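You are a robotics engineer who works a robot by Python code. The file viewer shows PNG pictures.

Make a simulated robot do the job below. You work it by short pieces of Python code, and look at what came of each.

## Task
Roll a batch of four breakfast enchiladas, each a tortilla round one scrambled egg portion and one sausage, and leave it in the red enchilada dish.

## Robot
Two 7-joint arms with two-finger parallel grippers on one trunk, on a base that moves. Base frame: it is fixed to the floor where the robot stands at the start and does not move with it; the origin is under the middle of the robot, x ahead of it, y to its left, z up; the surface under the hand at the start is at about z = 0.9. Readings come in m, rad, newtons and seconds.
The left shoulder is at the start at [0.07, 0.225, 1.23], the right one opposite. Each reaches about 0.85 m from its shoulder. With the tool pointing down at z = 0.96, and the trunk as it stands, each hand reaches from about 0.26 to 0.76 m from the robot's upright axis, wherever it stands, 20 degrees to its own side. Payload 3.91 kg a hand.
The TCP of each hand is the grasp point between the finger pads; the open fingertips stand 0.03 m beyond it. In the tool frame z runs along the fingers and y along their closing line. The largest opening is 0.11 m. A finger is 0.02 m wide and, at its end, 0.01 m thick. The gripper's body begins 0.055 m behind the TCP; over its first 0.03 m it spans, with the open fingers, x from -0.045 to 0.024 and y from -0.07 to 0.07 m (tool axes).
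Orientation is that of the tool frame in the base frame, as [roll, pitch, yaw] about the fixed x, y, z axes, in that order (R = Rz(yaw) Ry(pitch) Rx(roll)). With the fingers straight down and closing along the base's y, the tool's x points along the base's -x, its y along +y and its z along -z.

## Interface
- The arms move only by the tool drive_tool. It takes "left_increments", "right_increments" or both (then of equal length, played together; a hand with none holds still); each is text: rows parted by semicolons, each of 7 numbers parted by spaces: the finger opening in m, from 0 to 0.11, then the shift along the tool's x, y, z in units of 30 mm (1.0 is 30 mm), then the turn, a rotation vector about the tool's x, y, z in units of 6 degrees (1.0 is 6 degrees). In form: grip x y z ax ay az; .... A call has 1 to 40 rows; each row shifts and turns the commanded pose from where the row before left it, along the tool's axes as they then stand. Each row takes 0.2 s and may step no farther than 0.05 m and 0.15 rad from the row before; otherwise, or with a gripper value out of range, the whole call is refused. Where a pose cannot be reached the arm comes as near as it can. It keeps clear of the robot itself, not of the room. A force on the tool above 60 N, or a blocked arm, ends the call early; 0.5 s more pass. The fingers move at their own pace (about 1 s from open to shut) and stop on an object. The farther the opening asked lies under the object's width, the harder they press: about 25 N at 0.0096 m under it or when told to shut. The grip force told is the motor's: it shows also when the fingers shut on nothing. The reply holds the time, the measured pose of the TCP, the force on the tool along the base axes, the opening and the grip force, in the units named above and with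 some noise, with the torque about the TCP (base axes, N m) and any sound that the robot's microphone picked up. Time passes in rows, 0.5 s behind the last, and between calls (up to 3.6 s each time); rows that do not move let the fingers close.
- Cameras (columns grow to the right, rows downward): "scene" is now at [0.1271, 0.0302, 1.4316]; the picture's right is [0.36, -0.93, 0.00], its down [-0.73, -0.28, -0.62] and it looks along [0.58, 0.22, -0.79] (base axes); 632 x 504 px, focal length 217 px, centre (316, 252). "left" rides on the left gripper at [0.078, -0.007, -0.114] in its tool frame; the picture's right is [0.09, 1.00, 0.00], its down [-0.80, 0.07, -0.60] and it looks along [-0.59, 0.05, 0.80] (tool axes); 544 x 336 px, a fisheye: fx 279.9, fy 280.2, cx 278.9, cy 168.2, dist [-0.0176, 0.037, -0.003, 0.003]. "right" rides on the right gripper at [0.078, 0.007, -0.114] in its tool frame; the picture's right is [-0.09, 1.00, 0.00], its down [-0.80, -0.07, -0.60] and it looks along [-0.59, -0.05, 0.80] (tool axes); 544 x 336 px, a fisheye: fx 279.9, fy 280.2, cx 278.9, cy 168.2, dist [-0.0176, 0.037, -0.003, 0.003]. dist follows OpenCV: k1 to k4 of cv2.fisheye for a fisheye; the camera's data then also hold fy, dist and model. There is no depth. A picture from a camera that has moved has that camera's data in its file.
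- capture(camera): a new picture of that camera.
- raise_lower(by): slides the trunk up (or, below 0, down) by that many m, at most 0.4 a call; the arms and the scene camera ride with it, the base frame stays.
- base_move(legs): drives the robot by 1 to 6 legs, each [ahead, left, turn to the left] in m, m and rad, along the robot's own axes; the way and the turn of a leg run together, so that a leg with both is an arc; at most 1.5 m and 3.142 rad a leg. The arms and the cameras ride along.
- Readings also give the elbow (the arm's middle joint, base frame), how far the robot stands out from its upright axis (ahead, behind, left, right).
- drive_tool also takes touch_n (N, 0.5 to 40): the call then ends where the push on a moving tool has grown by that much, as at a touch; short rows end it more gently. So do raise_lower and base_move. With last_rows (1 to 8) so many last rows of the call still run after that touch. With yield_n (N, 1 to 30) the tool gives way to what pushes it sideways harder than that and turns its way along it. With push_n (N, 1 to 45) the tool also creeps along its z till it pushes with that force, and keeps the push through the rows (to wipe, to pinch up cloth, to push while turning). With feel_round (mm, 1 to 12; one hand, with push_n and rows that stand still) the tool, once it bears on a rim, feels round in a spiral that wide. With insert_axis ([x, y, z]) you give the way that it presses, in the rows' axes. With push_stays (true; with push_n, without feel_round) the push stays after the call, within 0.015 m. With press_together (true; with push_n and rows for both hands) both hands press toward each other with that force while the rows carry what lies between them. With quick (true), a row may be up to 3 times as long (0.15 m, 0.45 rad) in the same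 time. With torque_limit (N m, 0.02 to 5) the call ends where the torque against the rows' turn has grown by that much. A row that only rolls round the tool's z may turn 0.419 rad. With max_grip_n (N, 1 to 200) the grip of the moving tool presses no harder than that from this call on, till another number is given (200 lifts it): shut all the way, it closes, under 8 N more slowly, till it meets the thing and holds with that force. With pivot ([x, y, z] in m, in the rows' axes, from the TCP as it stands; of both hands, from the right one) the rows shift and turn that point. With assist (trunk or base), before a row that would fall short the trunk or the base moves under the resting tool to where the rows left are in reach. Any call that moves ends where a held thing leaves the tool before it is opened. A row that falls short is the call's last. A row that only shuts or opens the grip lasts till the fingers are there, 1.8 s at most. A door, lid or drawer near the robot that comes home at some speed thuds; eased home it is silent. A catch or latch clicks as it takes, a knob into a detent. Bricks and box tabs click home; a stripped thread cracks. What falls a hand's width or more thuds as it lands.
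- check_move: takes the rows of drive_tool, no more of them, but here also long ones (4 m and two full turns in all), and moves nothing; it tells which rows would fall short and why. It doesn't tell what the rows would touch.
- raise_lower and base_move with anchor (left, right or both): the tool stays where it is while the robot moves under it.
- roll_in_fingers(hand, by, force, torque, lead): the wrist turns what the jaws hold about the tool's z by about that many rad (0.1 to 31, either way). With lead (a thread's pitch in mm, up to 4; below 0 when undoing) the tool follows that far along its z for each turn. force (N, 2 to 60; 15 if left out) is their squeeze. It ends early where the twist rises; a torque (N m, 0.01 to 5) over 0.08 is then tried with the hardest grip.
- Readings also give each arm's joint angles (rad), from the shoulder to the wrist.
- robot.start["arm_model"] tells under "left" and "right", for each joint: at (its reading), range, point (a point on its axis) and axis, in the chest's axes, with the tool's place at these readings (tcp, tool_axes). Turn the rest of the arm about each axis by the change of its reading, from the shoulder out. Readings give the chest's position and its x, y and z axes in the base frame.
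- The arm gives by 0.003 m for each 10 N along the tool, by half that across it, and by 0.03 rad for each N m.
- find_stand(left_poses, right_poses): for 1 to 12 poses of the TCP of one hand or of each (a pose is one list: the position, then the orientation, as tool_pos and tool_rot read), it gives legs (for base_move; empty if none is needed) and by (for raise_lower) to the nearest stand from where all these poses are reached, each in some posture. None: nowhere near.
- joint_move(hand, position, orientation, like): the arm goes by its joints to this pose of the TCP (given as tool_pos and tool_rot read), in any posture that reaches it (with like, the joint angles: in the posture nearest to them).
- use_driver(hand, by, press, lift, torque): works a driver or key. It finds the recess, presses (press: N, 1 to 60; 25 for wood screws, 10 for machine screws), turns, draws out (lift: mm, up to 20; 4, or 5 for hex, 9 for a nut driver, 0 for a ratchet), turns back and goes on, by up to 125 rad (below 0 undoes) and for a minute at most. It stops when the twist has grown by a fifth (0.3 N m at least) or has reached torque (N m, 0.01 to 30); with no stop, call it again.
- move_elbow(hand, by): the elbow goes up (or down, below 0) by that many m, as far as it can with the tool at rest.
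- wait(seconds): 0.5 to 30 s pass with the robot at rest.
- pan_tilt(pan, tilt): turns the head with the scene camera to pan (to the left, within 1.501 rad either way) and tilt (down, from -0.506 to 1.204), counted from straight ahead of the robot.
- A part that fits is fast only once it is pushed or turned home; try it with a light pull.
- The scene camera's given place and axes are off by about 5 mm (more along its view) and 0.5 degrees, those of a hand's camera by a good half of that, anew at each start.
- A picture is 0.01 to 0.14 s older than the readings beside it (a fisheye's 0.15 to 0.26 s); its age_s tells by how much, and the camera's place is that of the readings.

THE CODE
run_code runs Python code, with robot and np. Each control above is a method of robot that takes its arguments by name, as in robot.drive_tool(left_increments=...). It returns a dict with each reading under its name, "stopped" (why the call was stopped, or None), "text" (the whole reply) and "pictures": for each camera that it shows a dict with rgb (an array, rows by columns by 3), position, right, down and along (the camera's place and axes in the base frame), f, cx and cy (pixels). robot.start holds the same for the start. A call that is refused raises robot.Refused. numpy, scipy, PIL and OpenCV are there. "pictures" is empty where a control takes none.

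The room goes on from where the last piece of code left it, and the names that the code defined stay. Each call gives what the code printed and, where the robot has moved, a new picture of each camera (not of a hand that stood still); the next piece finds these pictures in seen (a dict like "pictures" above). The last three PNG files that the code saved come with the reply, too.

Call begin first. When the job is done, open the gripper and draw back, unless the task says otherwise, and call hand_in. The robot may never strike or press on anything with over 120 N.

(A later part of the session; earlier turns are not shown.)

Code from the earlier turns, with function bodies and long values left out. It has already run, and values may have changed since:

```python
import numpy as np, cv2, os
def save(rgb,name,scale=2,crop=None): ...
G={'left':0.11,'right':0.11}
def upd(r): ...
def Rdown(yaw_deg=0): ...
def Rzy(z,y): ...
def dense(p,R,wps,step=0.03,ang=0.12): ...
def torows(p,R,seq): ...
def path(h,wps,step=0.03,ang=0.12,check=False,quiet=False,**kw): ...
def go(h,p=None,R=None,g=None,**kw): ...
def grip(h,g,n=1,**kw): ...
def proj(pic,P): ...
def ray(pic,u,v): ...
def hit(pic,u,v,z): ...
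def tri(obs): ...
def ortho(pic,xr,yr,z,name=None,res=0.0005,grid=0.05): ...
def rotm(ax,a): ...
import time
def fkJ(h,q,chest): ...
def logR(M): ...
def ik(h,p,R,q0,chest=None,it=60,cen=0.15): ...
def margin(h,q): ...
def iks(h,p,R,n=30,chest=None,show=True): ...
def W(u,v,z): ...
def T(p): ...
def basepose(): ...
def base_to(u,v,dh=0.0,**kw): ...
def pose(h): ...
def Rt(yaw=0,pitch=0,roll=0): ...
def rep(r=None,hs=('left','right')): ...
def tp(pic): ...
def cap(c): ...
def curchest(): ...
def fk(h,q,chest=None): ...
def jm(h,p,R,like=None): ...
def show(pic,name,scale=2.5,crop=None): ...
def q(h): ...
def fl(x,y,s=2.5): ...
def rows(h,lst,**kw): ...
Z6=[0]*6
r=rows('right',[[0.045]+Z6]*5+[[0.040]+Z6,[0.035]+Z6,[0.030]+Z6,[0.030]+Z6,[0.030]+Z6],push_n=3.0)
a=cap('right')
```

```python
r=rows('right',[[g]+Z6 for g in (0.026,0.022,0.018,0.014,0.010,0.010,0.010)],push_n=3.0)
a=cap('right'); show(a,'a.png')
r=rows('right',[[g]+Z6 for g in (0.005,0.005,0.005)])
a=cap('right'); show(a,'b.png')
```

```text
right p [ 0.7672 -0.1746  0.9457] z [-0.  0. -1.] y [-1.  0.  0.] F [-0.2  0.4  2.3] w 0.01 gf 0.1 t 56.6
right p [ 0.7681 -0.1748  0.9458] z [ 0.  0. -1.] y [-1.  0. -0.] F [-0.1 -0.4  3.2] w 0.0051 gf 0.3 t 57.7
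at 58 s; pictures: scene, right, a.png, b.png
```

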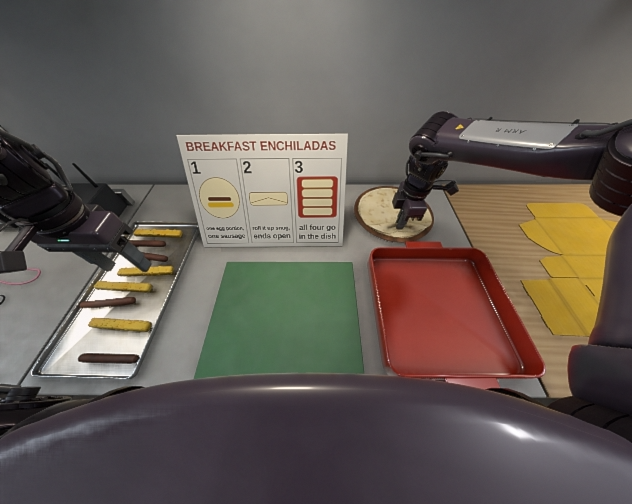

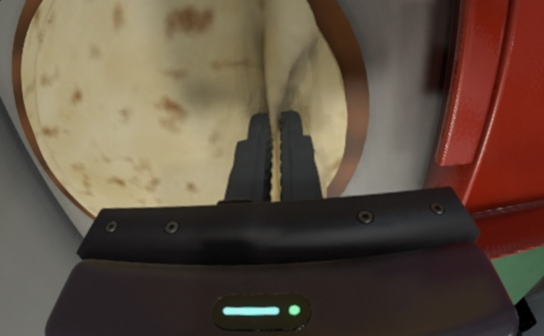

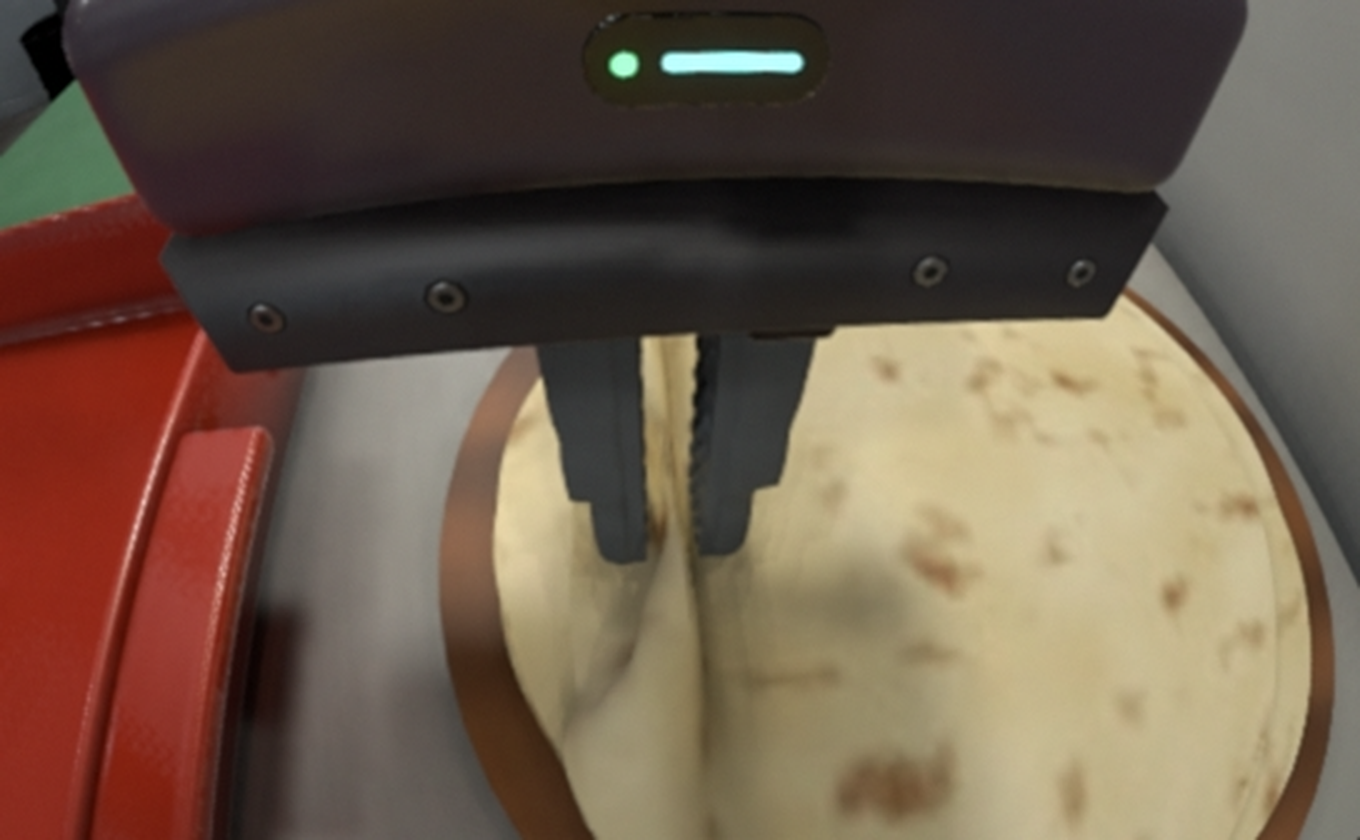

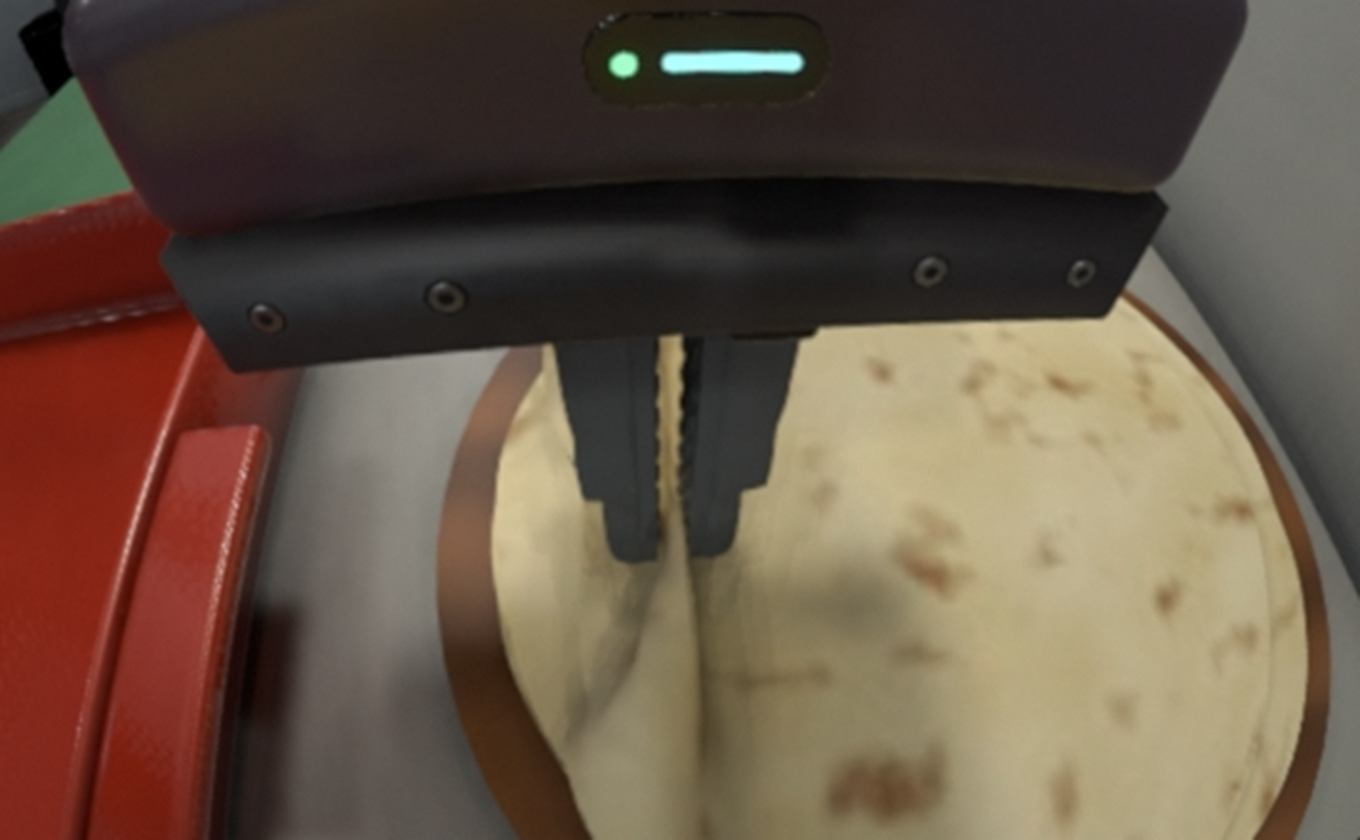

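```python
r=rows('right',[[0.0]+Z6]*3,max_grip_n=8)
t0=time.time()
go('right',[0.770,-0.175,0.99],Rt(90,0),0.0,step=0.008)
print(time.time()-t0)
a=cap('right'); show(a,'a.png')
s=cap('scene'); show(s,'b.png',6,(330,150,480,260))
```

```text
right p [ 0.7679 -0.1749  0.946 ] z [ 0. -0. -1.] y [-1.  0. -0.] F [-0.6 -0.1  1.8] w 0.0035 gf 7.4 t 58.9
right p [ 0.77   -0.1756  0.9902] z [-0. -0. -1.] y [-1.  0.  0.] F [ 0.6  0.4 -0.3] w 0.0036 gf 7.6 t 60.6
12.18644118309021
at 61 s; pictures: scene, right, a.png, b.png
```

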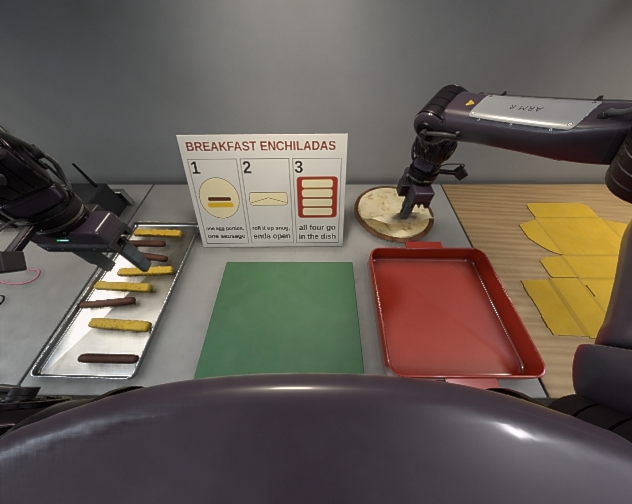

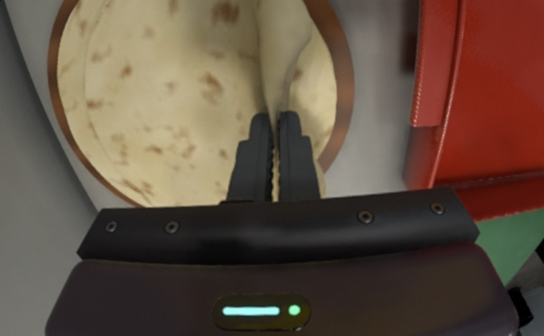

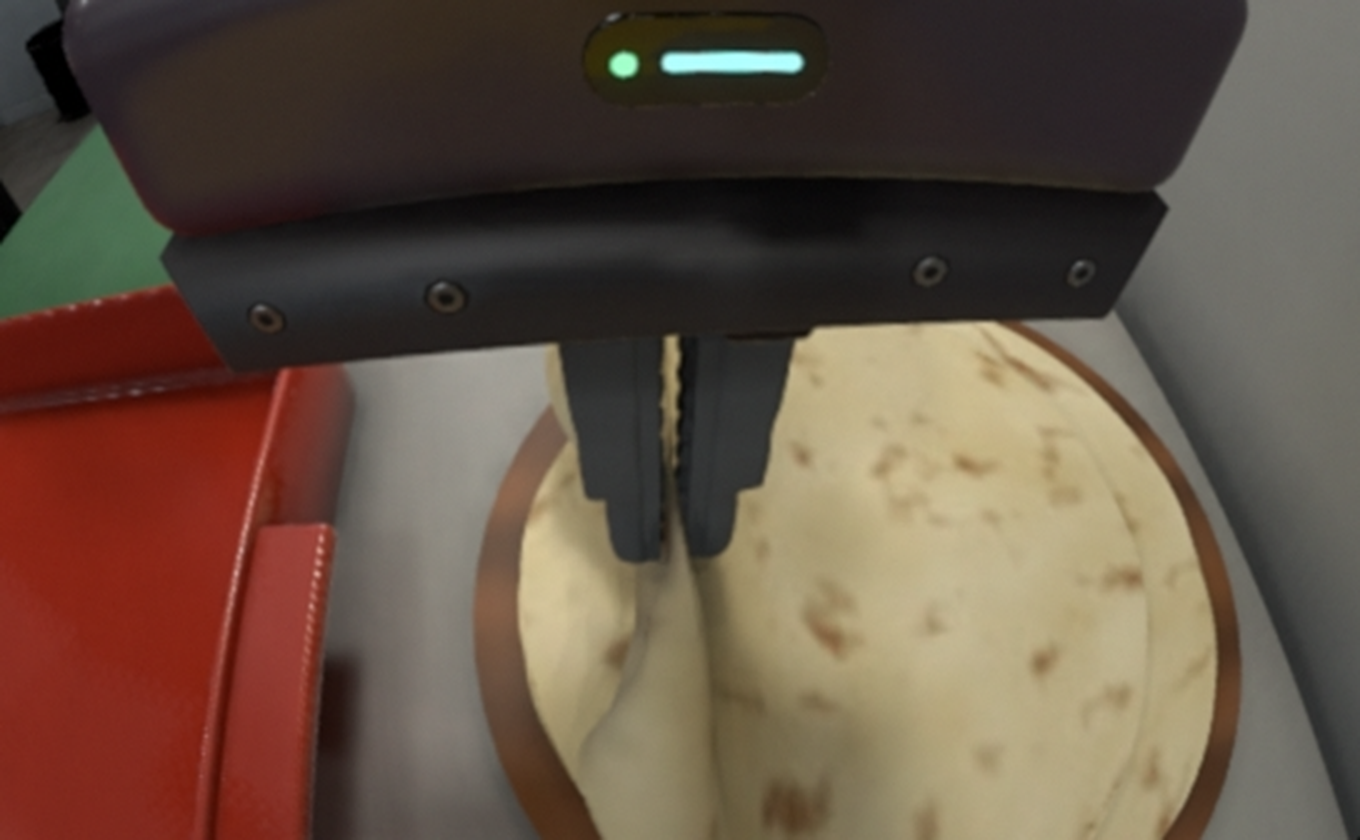

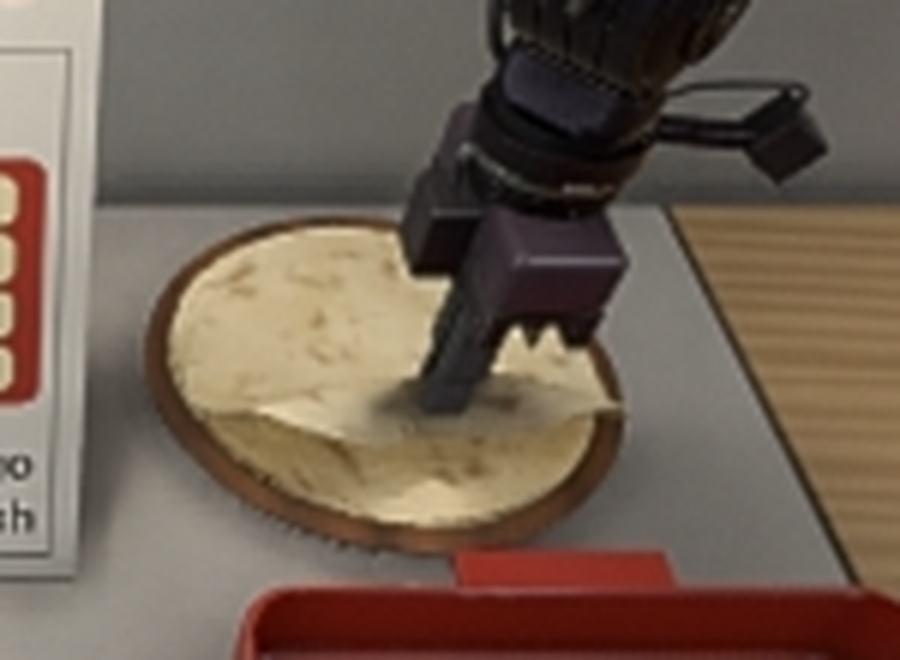

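```python
path('right',[([0.79,-0.175,1.08],None),([0.78,-0.175,1.15],None),([0.74,-0.175,1.19],None),([0.62,-0.12,1.19],None)],check=True)
def chest_at(u,v,dz=0): return (np.array([u+0.003,v,1.231+dz]),np.eye(3))
for dz in (0,0.1,0.2):
  for bu,bv in ((0.0,0.16),(0.08,0.2),(0.05,0.25)):
    ms=[]
    qq=q('right')
    for p in ([0.62,0.16,1.19],[0.62,0.16,1.1],[0.45,0.16,0.945],[0.55,0.16,0.96],[0.6,0.16,0.945]):
        qq,e=ik('right',np.array(p),Rt(90,0),qq,chest_at(bu,bv,dz)); ms.append((round(margin('right',qq),2),round(e,3)))
    print(dz,bu,bv,ms)
```

```text
every row is in reach
0 0.0 0.16 [(np.float64(0.0), np.float64(0.036)), (np.float64(0.0), np.float64(0.0)), (np.float64(0.37), np.float64(0.0)), (np.float64(0.32), np.float64(0.0)), (np.float64(0.23), np.float64(0.0))]
0 0.08 0.2 [(np.float64(0.21), np.float64(0.0)), (np.float64(0.32), np.float64(0.0)), (np.float64(0.38), np.float64(0.0)), (np.float64(0.36), np.float64(0.0)), (np.float64(0.34), np.float64(0.0))]
0 0.05 0.25 [(np.float64(0.09), np.float64(0.0)), (np.float64(0.26), np.float64(0.0)), (np.float64(0.35), np.float64(0.0)), (np.float64(0.34), np.float64(0.0)), (np.float64(0.32), np.float64(0.0))]
0.1 0.0 0.16 [(np.float64(0.0), np.float64(0.0)), (np.float64(0.13), np.float64(0.0)), (np.float64(0.35), np.float64(0.0)), (np.float64(0.3), np.float64(0.0)), (np.float64(0.15), np.float64(0.0))]
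0.1 0.08 0.2 [(np.float64(0.33), np.float64(0.0)), (np.float64(0.33), np.float64(0.0)), (np.float64(0.37), np.float64(0.0)), (np.float64(0.35), np.float64(0.0)), (np.float64(0.33), np.float64(0.0))]
0.1 0.05 0.25 [(np.float64(0.28), np.float64(0.0)), (np.float64(0.31), np.float64(0.0)), (np.float64(0.36), np.float64(0.0)), (np.float64(0.35), np.float64(0.0)), (np.float64(0.33), np.float64(0.0))]
0.2 0.0 0.16 [(np.float64(0.14), np.float64(0.0)), (np.float64(0.12), np.float64(0.0)), (np.float64(0.34), np.float64(0.0)), (np.float64(0.28), np.float64(0.0)), (np.float64(0.0), np.float64(0.017))]
0.2 0.08 0.2 [(np.float64(0.33), np.float64(0.0)), (np.float64(0.33), np.float64(0.0)), (np.float64(0.36), np.float64(0.0)), (np.float64(0.35), np.float64(0.0)), (np.float64(0.33), np.float64(0.0))]
0.2 0.05 0.25 [(np.float64(0.31), np.float64(0.0)), (np.float64(0.32), np.float64(0.0)), (np.float64(0.37), np.float64(0.0)), (np.float64(0.35), np.float64(0.0)), (np.float64(0.33), np.float64(0.0))]
at 61 s; pictures: scene
```

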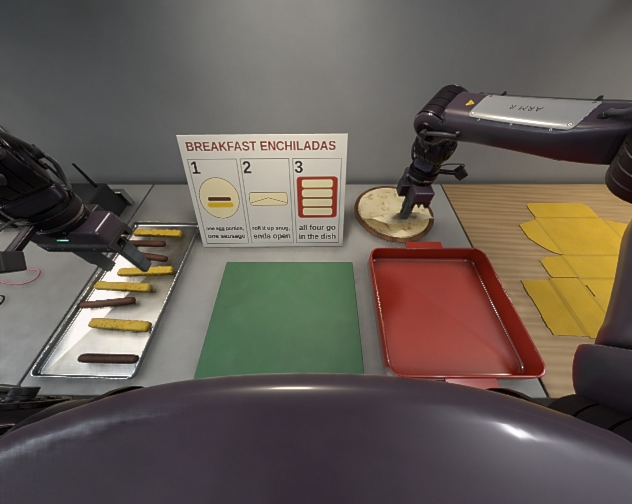

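```python
path('right',[([0.79,-0.175,1.08],None),([0.785,-0.175,1.15],None),([0.76,-0.175,1.19],None)],step=0.015)
a=cap('right'); show(a,'a.png')
s=cap('scene'); show(s,'b.png',5,(330,80,530,260))
```

```text
right p [ 0.7589 -0.1736  1.1888] z [-0. -0. -1.] y [-1.  0.  0.] F [0.3 1.  0.2] w 0.0036 gf 7.7 t 64.4
at 66 s; pictures: scene, right, a.png, b.png
```

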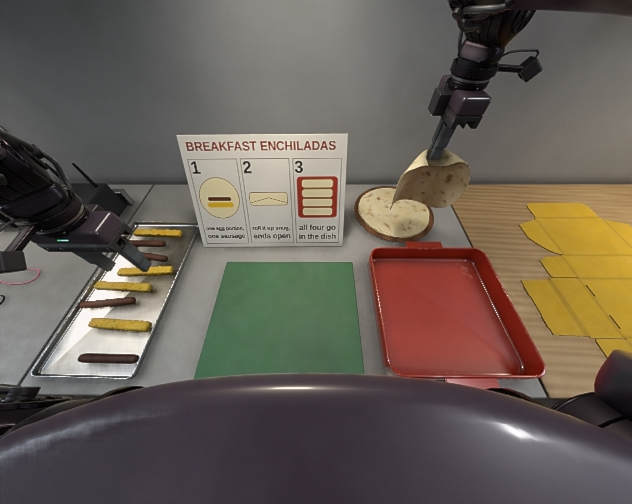

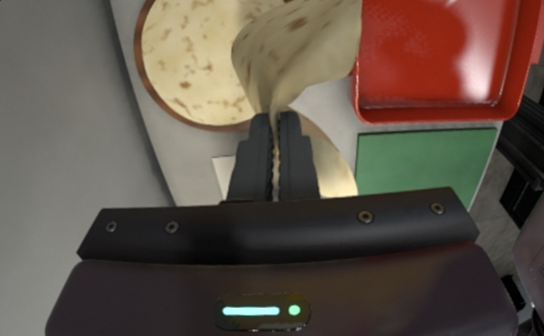

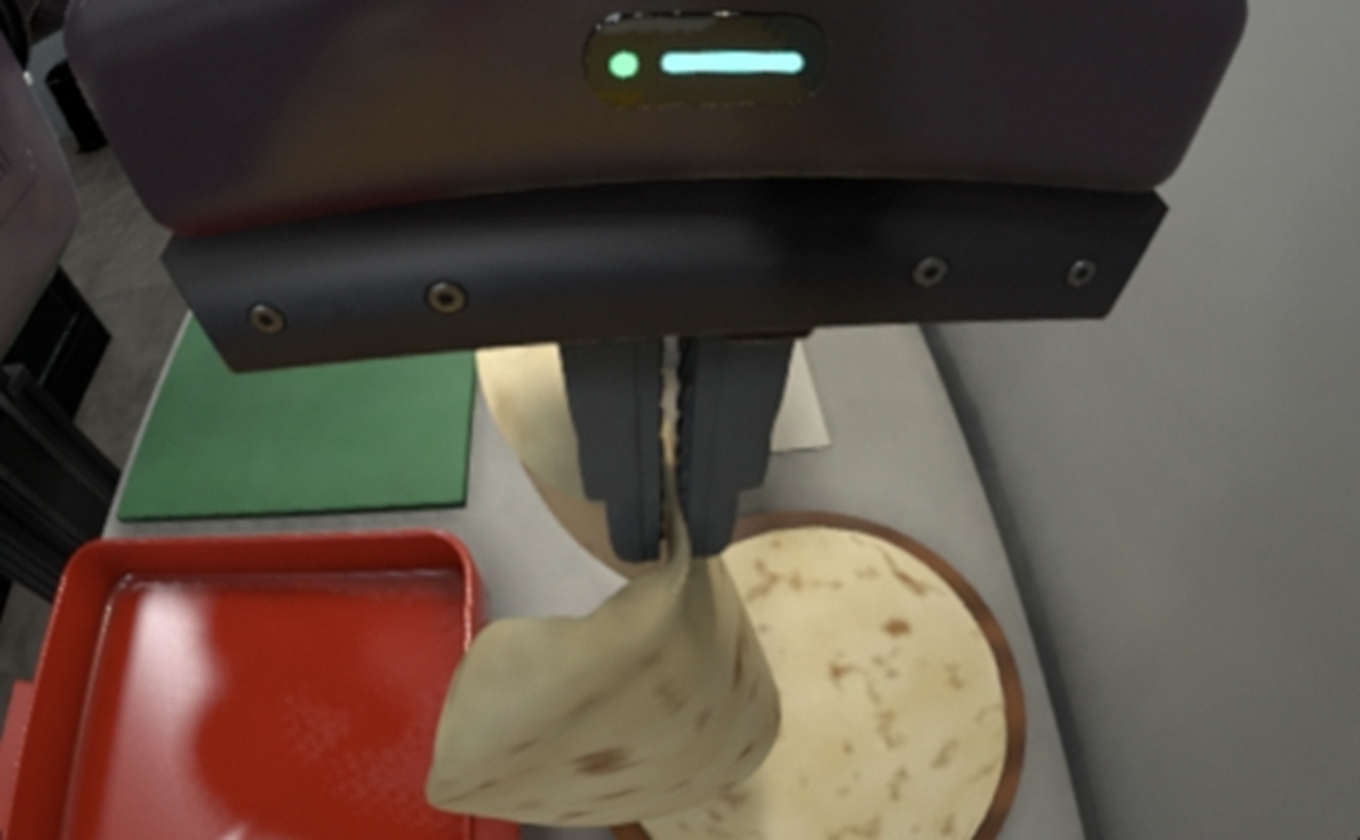

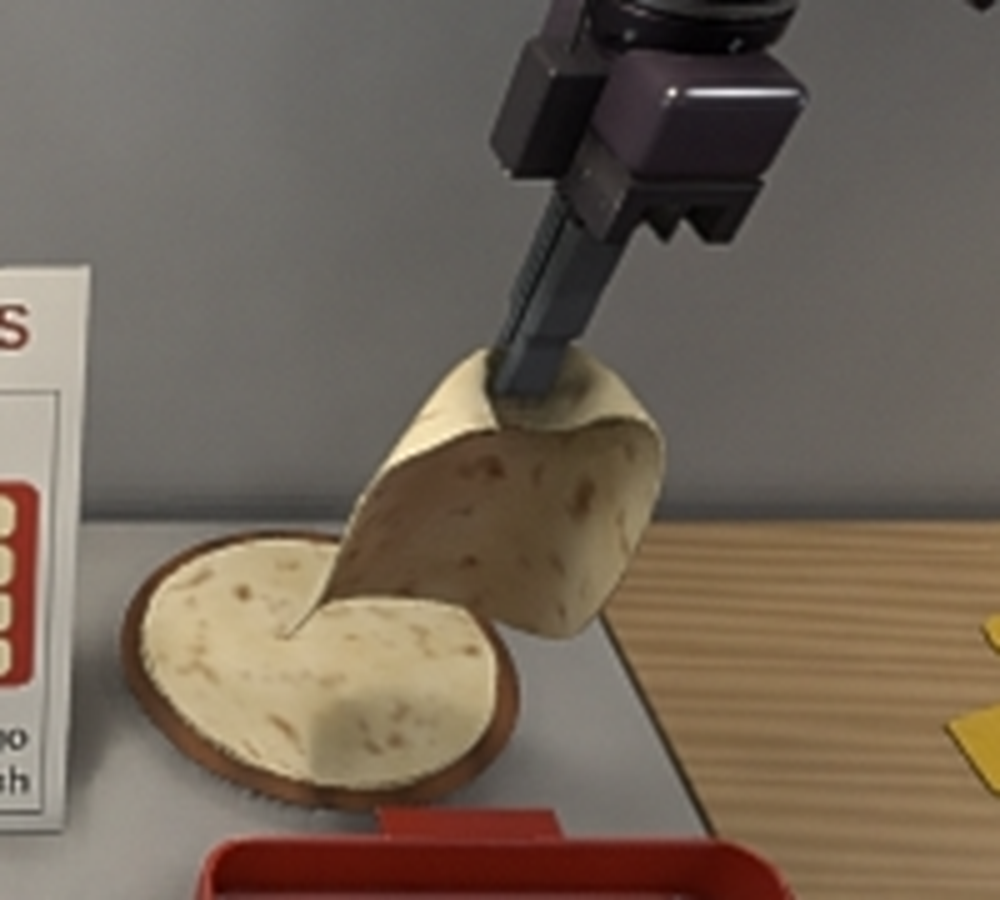

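```python
path('right',[([0.66,-0.12,1.19],None)],step=0.02)
base_to(0.06,0.2)
path('right',[([0.59,0.16,1.17],Rt(90,0))],step=0.02)
upd(robot.pan_tilt(pan=0.0,tilt=0.95))
s=cap('scene'); show(s,'b.png',4,(200,80,480,340))
```

```text
right p [ 0.6604 -0.1192  1.1889] z [-0. -0. -1.] y [-1. -0.  0.] F [-0.3 -0.   0. ] w 0.0036 gf 7.2 t 71.6
base [ 0.0557  0.1988 -0.    ] None
right p [0.5907 0.159  1.1698] z [-0.    0.01 -1.  ] y [-1.  0.  0.] F [-0.3  0.1  0.1] w 0.0036 gf 7.7 t 76.4
at 78 s; pictures: scene, right, left, b.png
```

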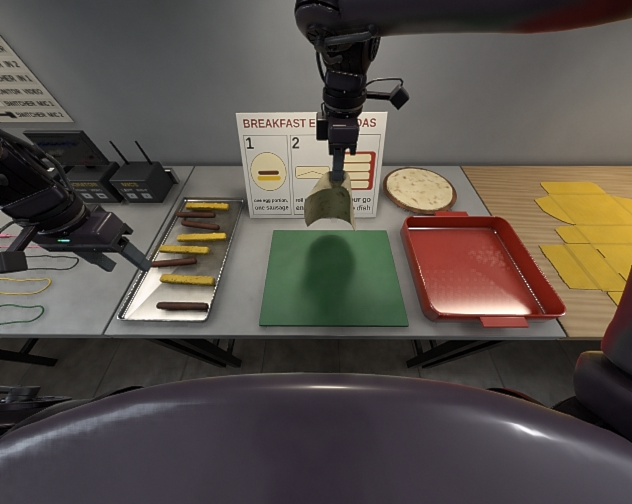

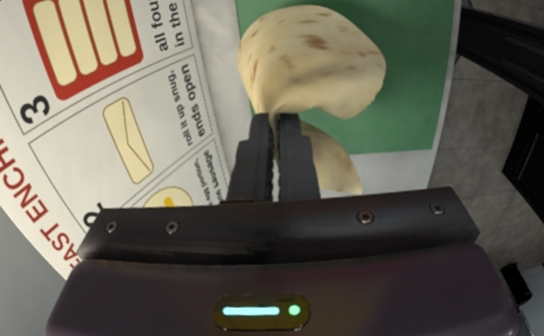

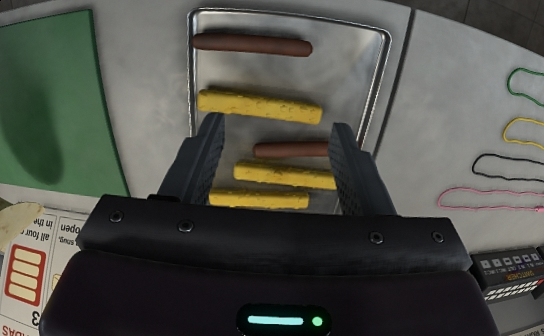

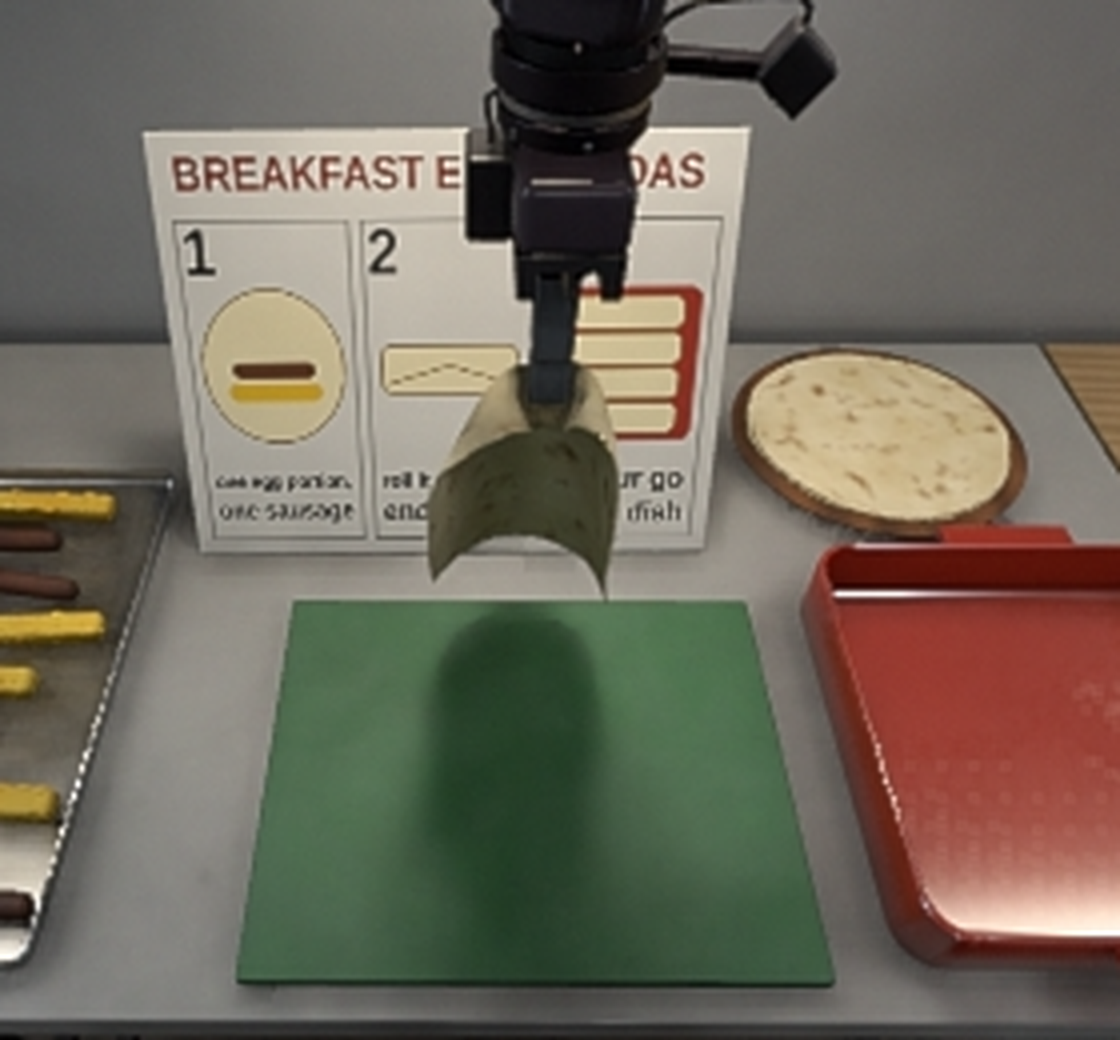

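```python
LV=([0.50,0.40,1.02],Rt(-90,20))
go('left',*LV,0.11)
path('right',[([0.61,0.16,1.125],None),([0.585,0.16,1.09],None)],step=0.01)
def look(lcrop=None,scrop=(230,130,450,340),r=True,l=True):
    global cs,cl,cr
    cs=cap('scene'); show(cs,'a.png',5,scrop)
    if l: cl=cap('left'); show(cl,'b.png',2.5)
    if r: cr=cap('right'); show(cr,'c.png',2.5)
look()
```

```text
left p [0.4997 0.3985 1.0201] z [ 0.   -0.34 -0.94] y [ 1. -0.  0.] F [ 0.2  0.5 -0.2] w 0.11 gf 0.0 t 85.5
right p [0.5847 0.1583 1.0897] z [-0.  0. -1.] y [-1.  0.  0.] F [ 1.   0.  -1.5] w 0.0036 gf 7.2 t 88.1
at 90 s; pictures: scene, right, left, a.png, b.png, c.png
```

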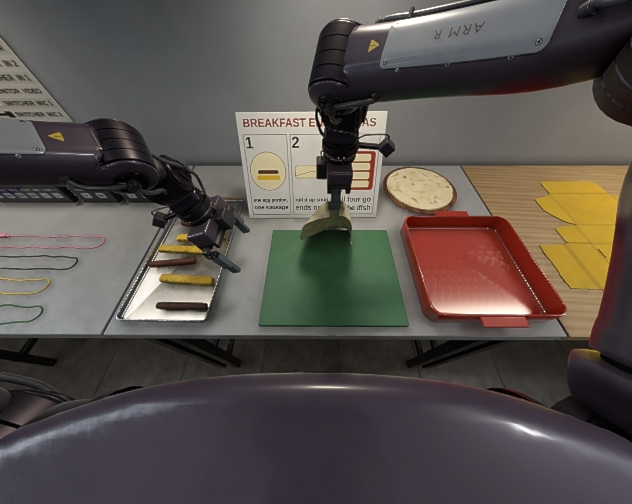

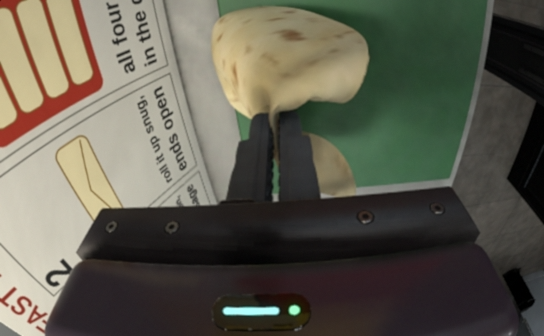

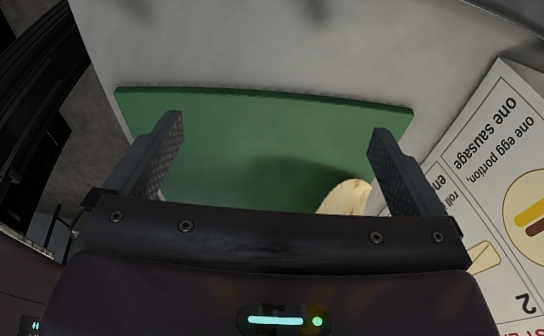

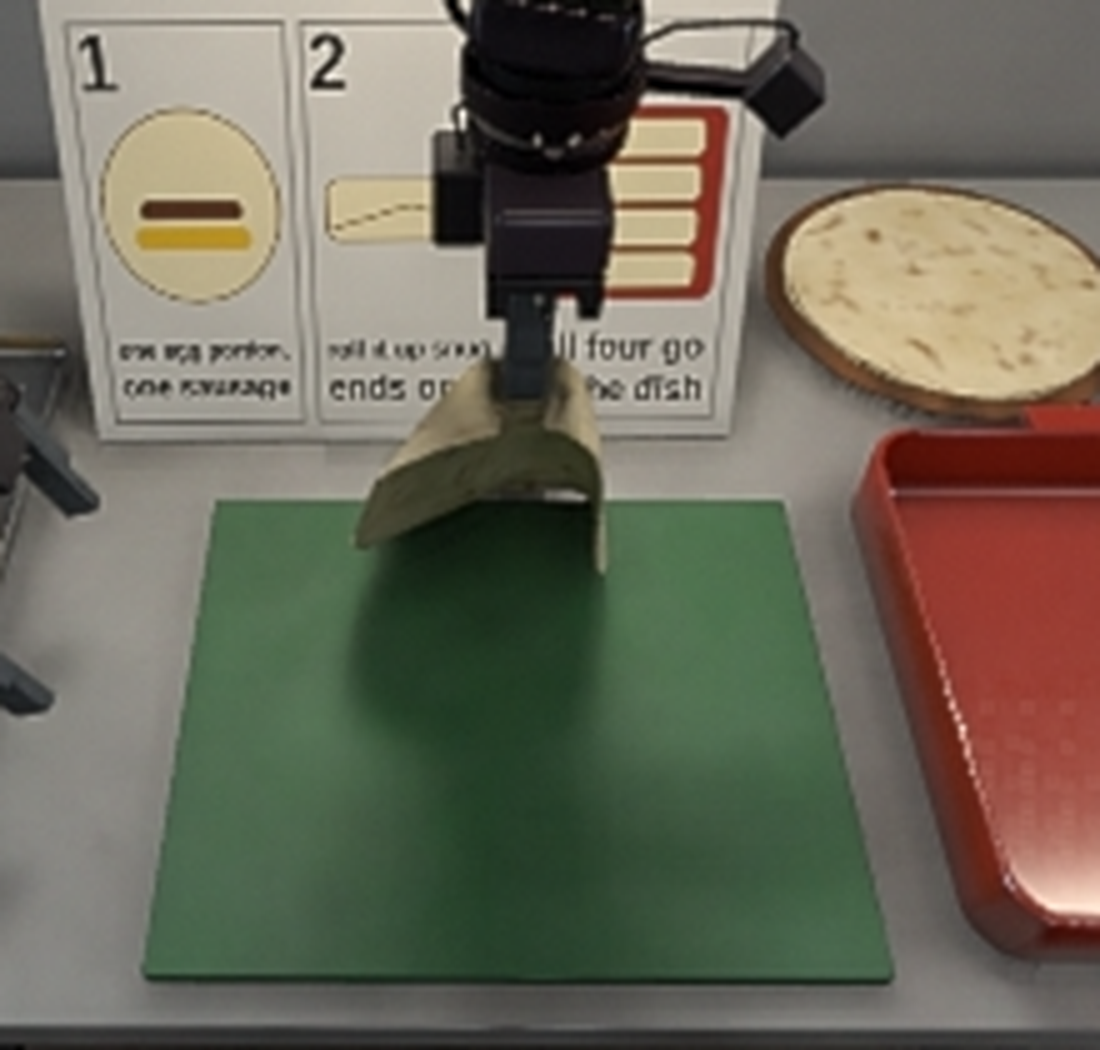

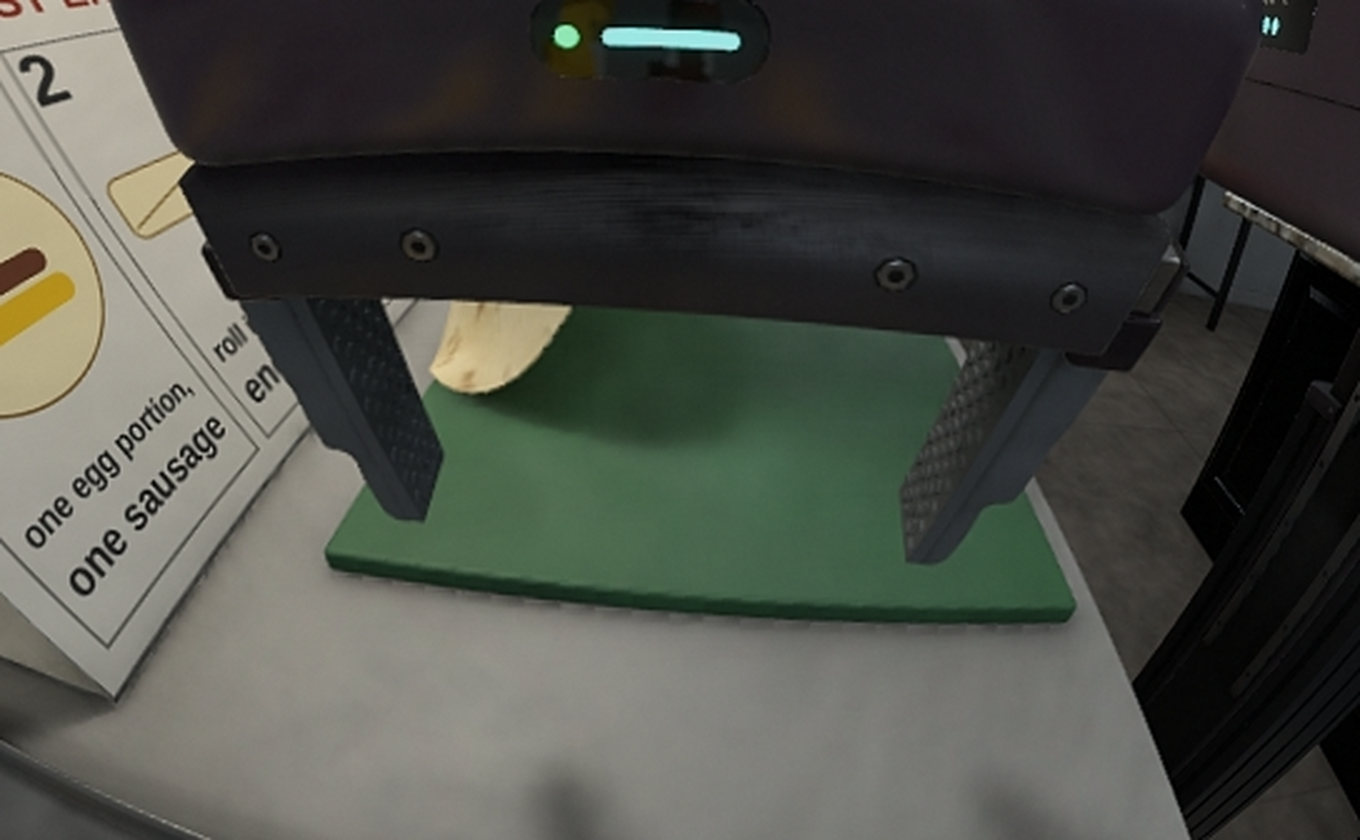

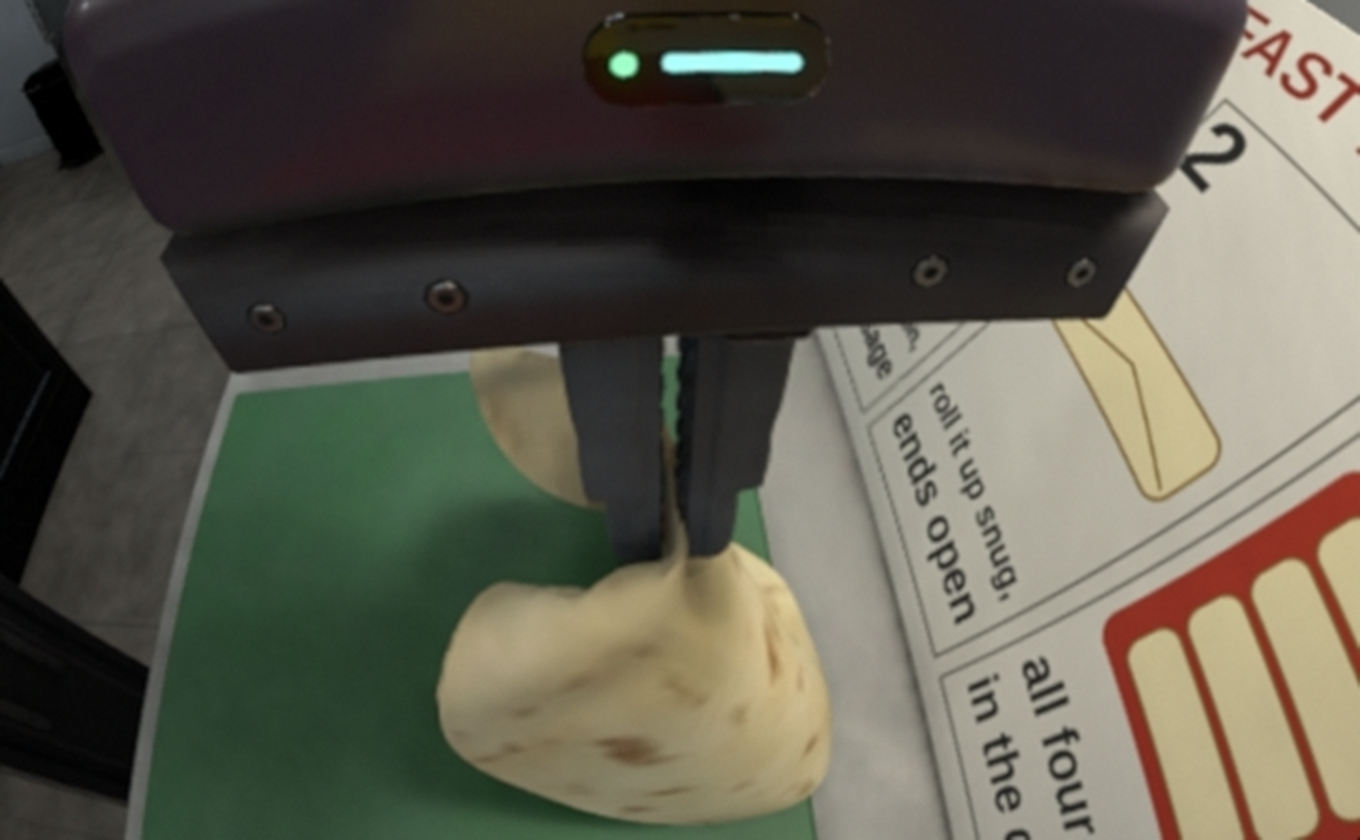

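```python
LV=([0.50,0.40,1.0],Rt(-90,40))
go('left',*LV,0.11)
path('right',[([0.535,0.175,1.06],None)],step=0.01)
look()
```

```text
left p [0.5013 0.4003 0.9981] z [ 0.   -0.65 -0.76] y [1. 0. 0.] F [-0.   0.3 -0.7] w 0.11 gf 0.0 t 91.2
right p [0.5356 0.1739 1.0595] z [ 0.  0. -1.] y [-1.  0. -0.] F [ 0.4  0.1 -0.2] w 0.0036 gf 7.7 t 93.1
at 94 s; pictures: scene, right, left, a.png, b.png, c.png
```

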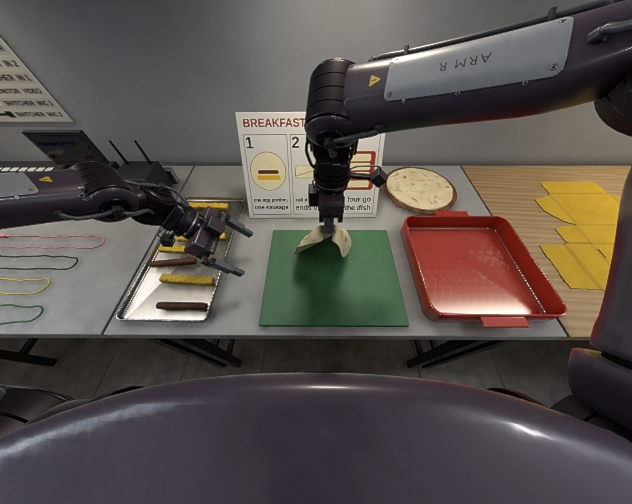

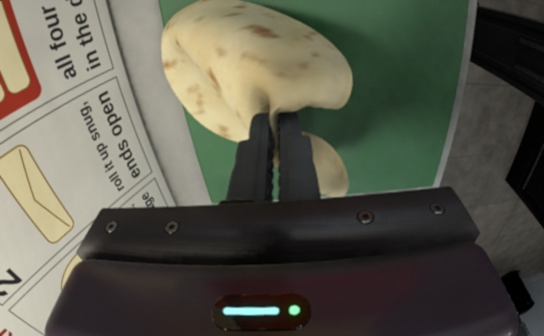

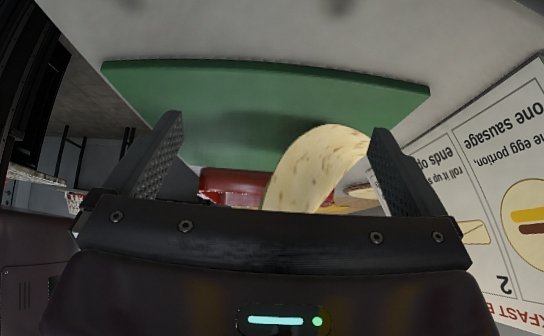

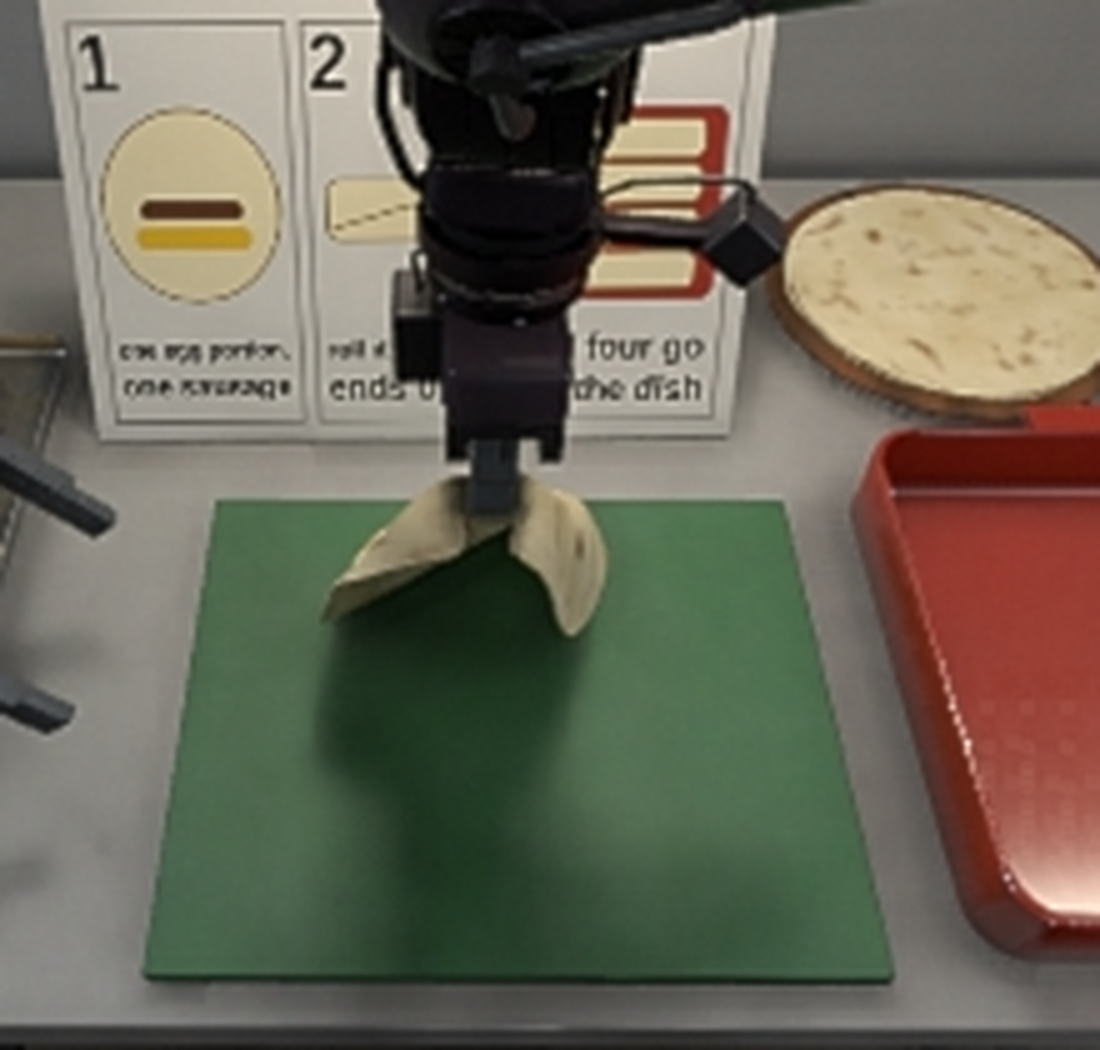

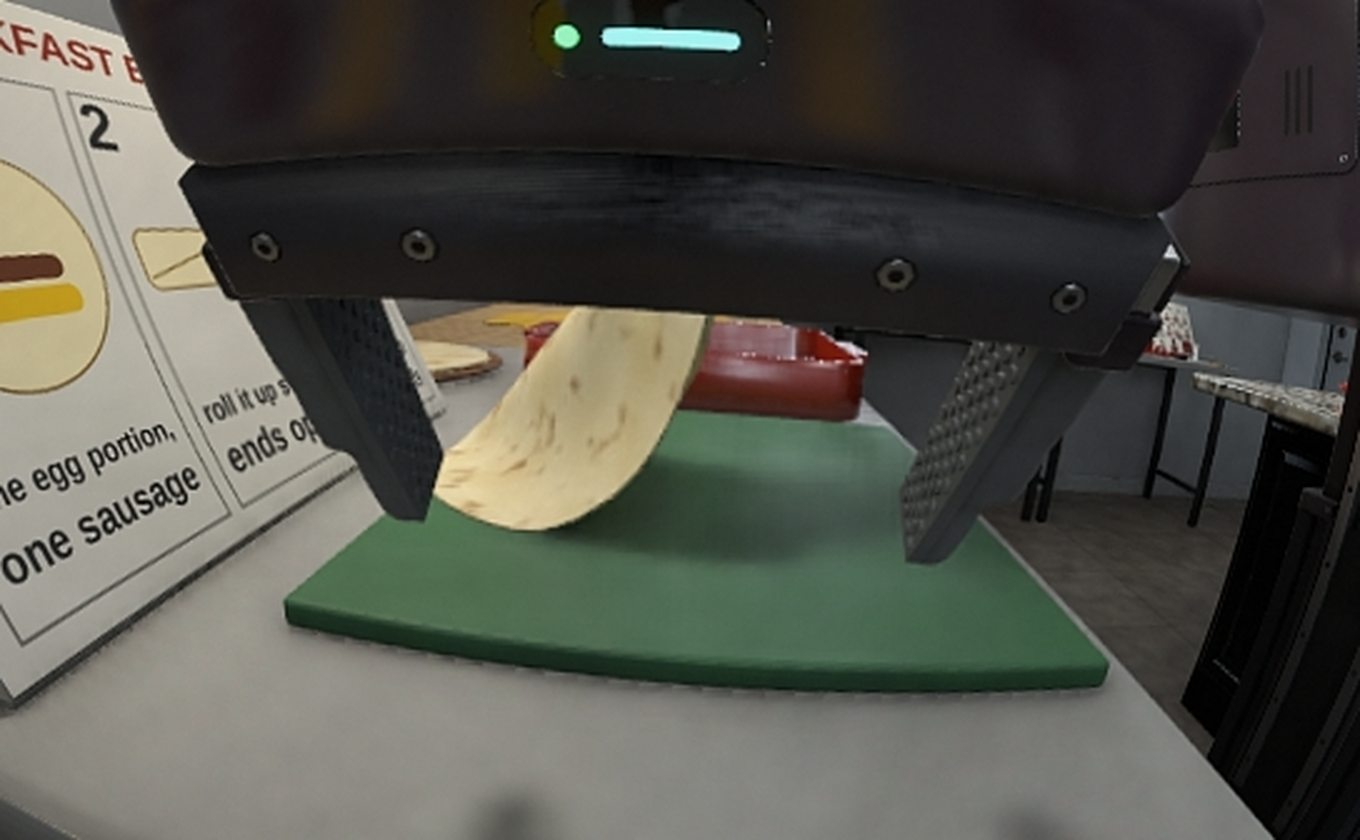

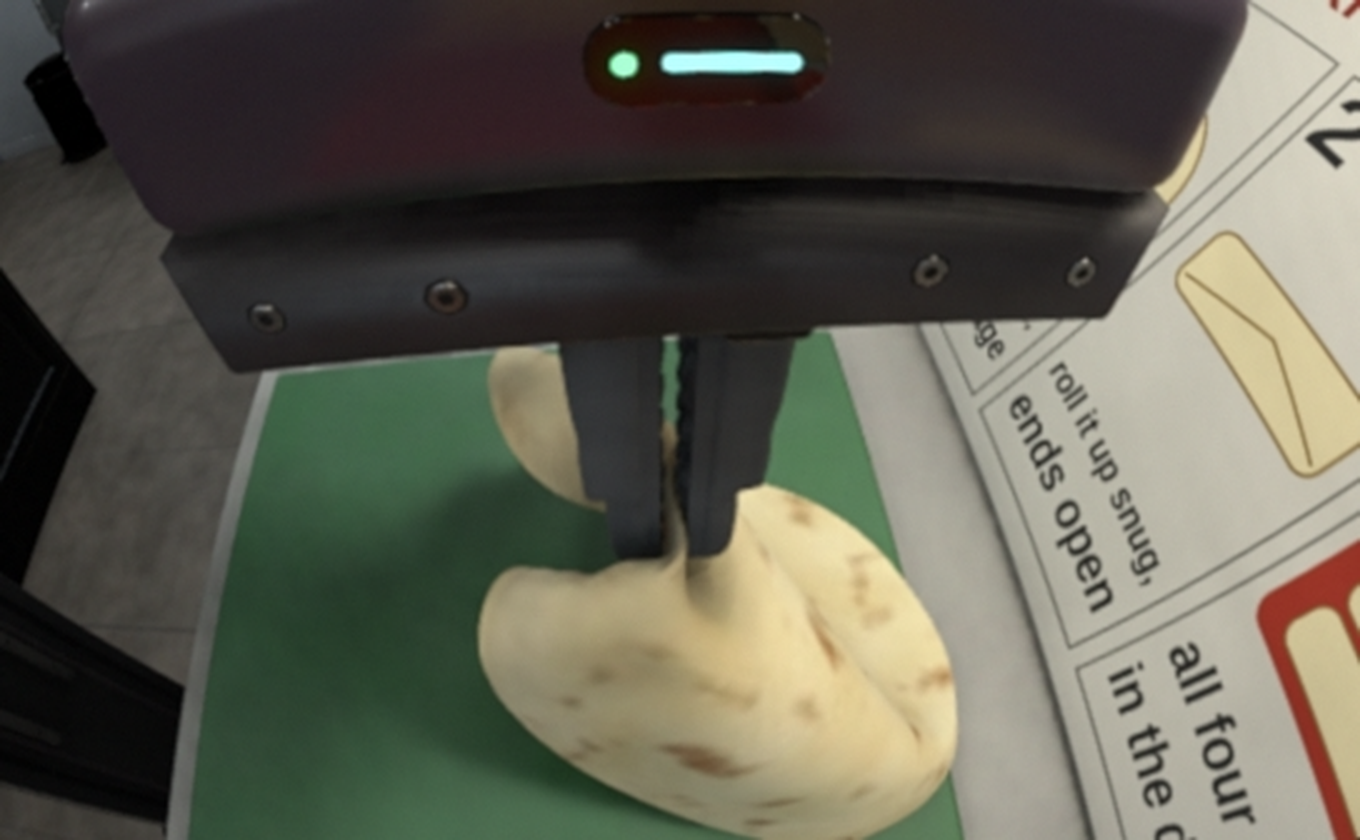

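```python
path('right',[([0.49,0.205,1.035],None)],step=0.01)
look()
```

```text
right p [0.4905 0.2058 1.0345] z [-0.  0. -1.] y [-1.  0.  0.] F [ 0.9  1.1 -0.5] w 0.0036 gf 7.3 t 95.7
at 97 s; pictures: scene, right, a.png, b.png, c.png
```

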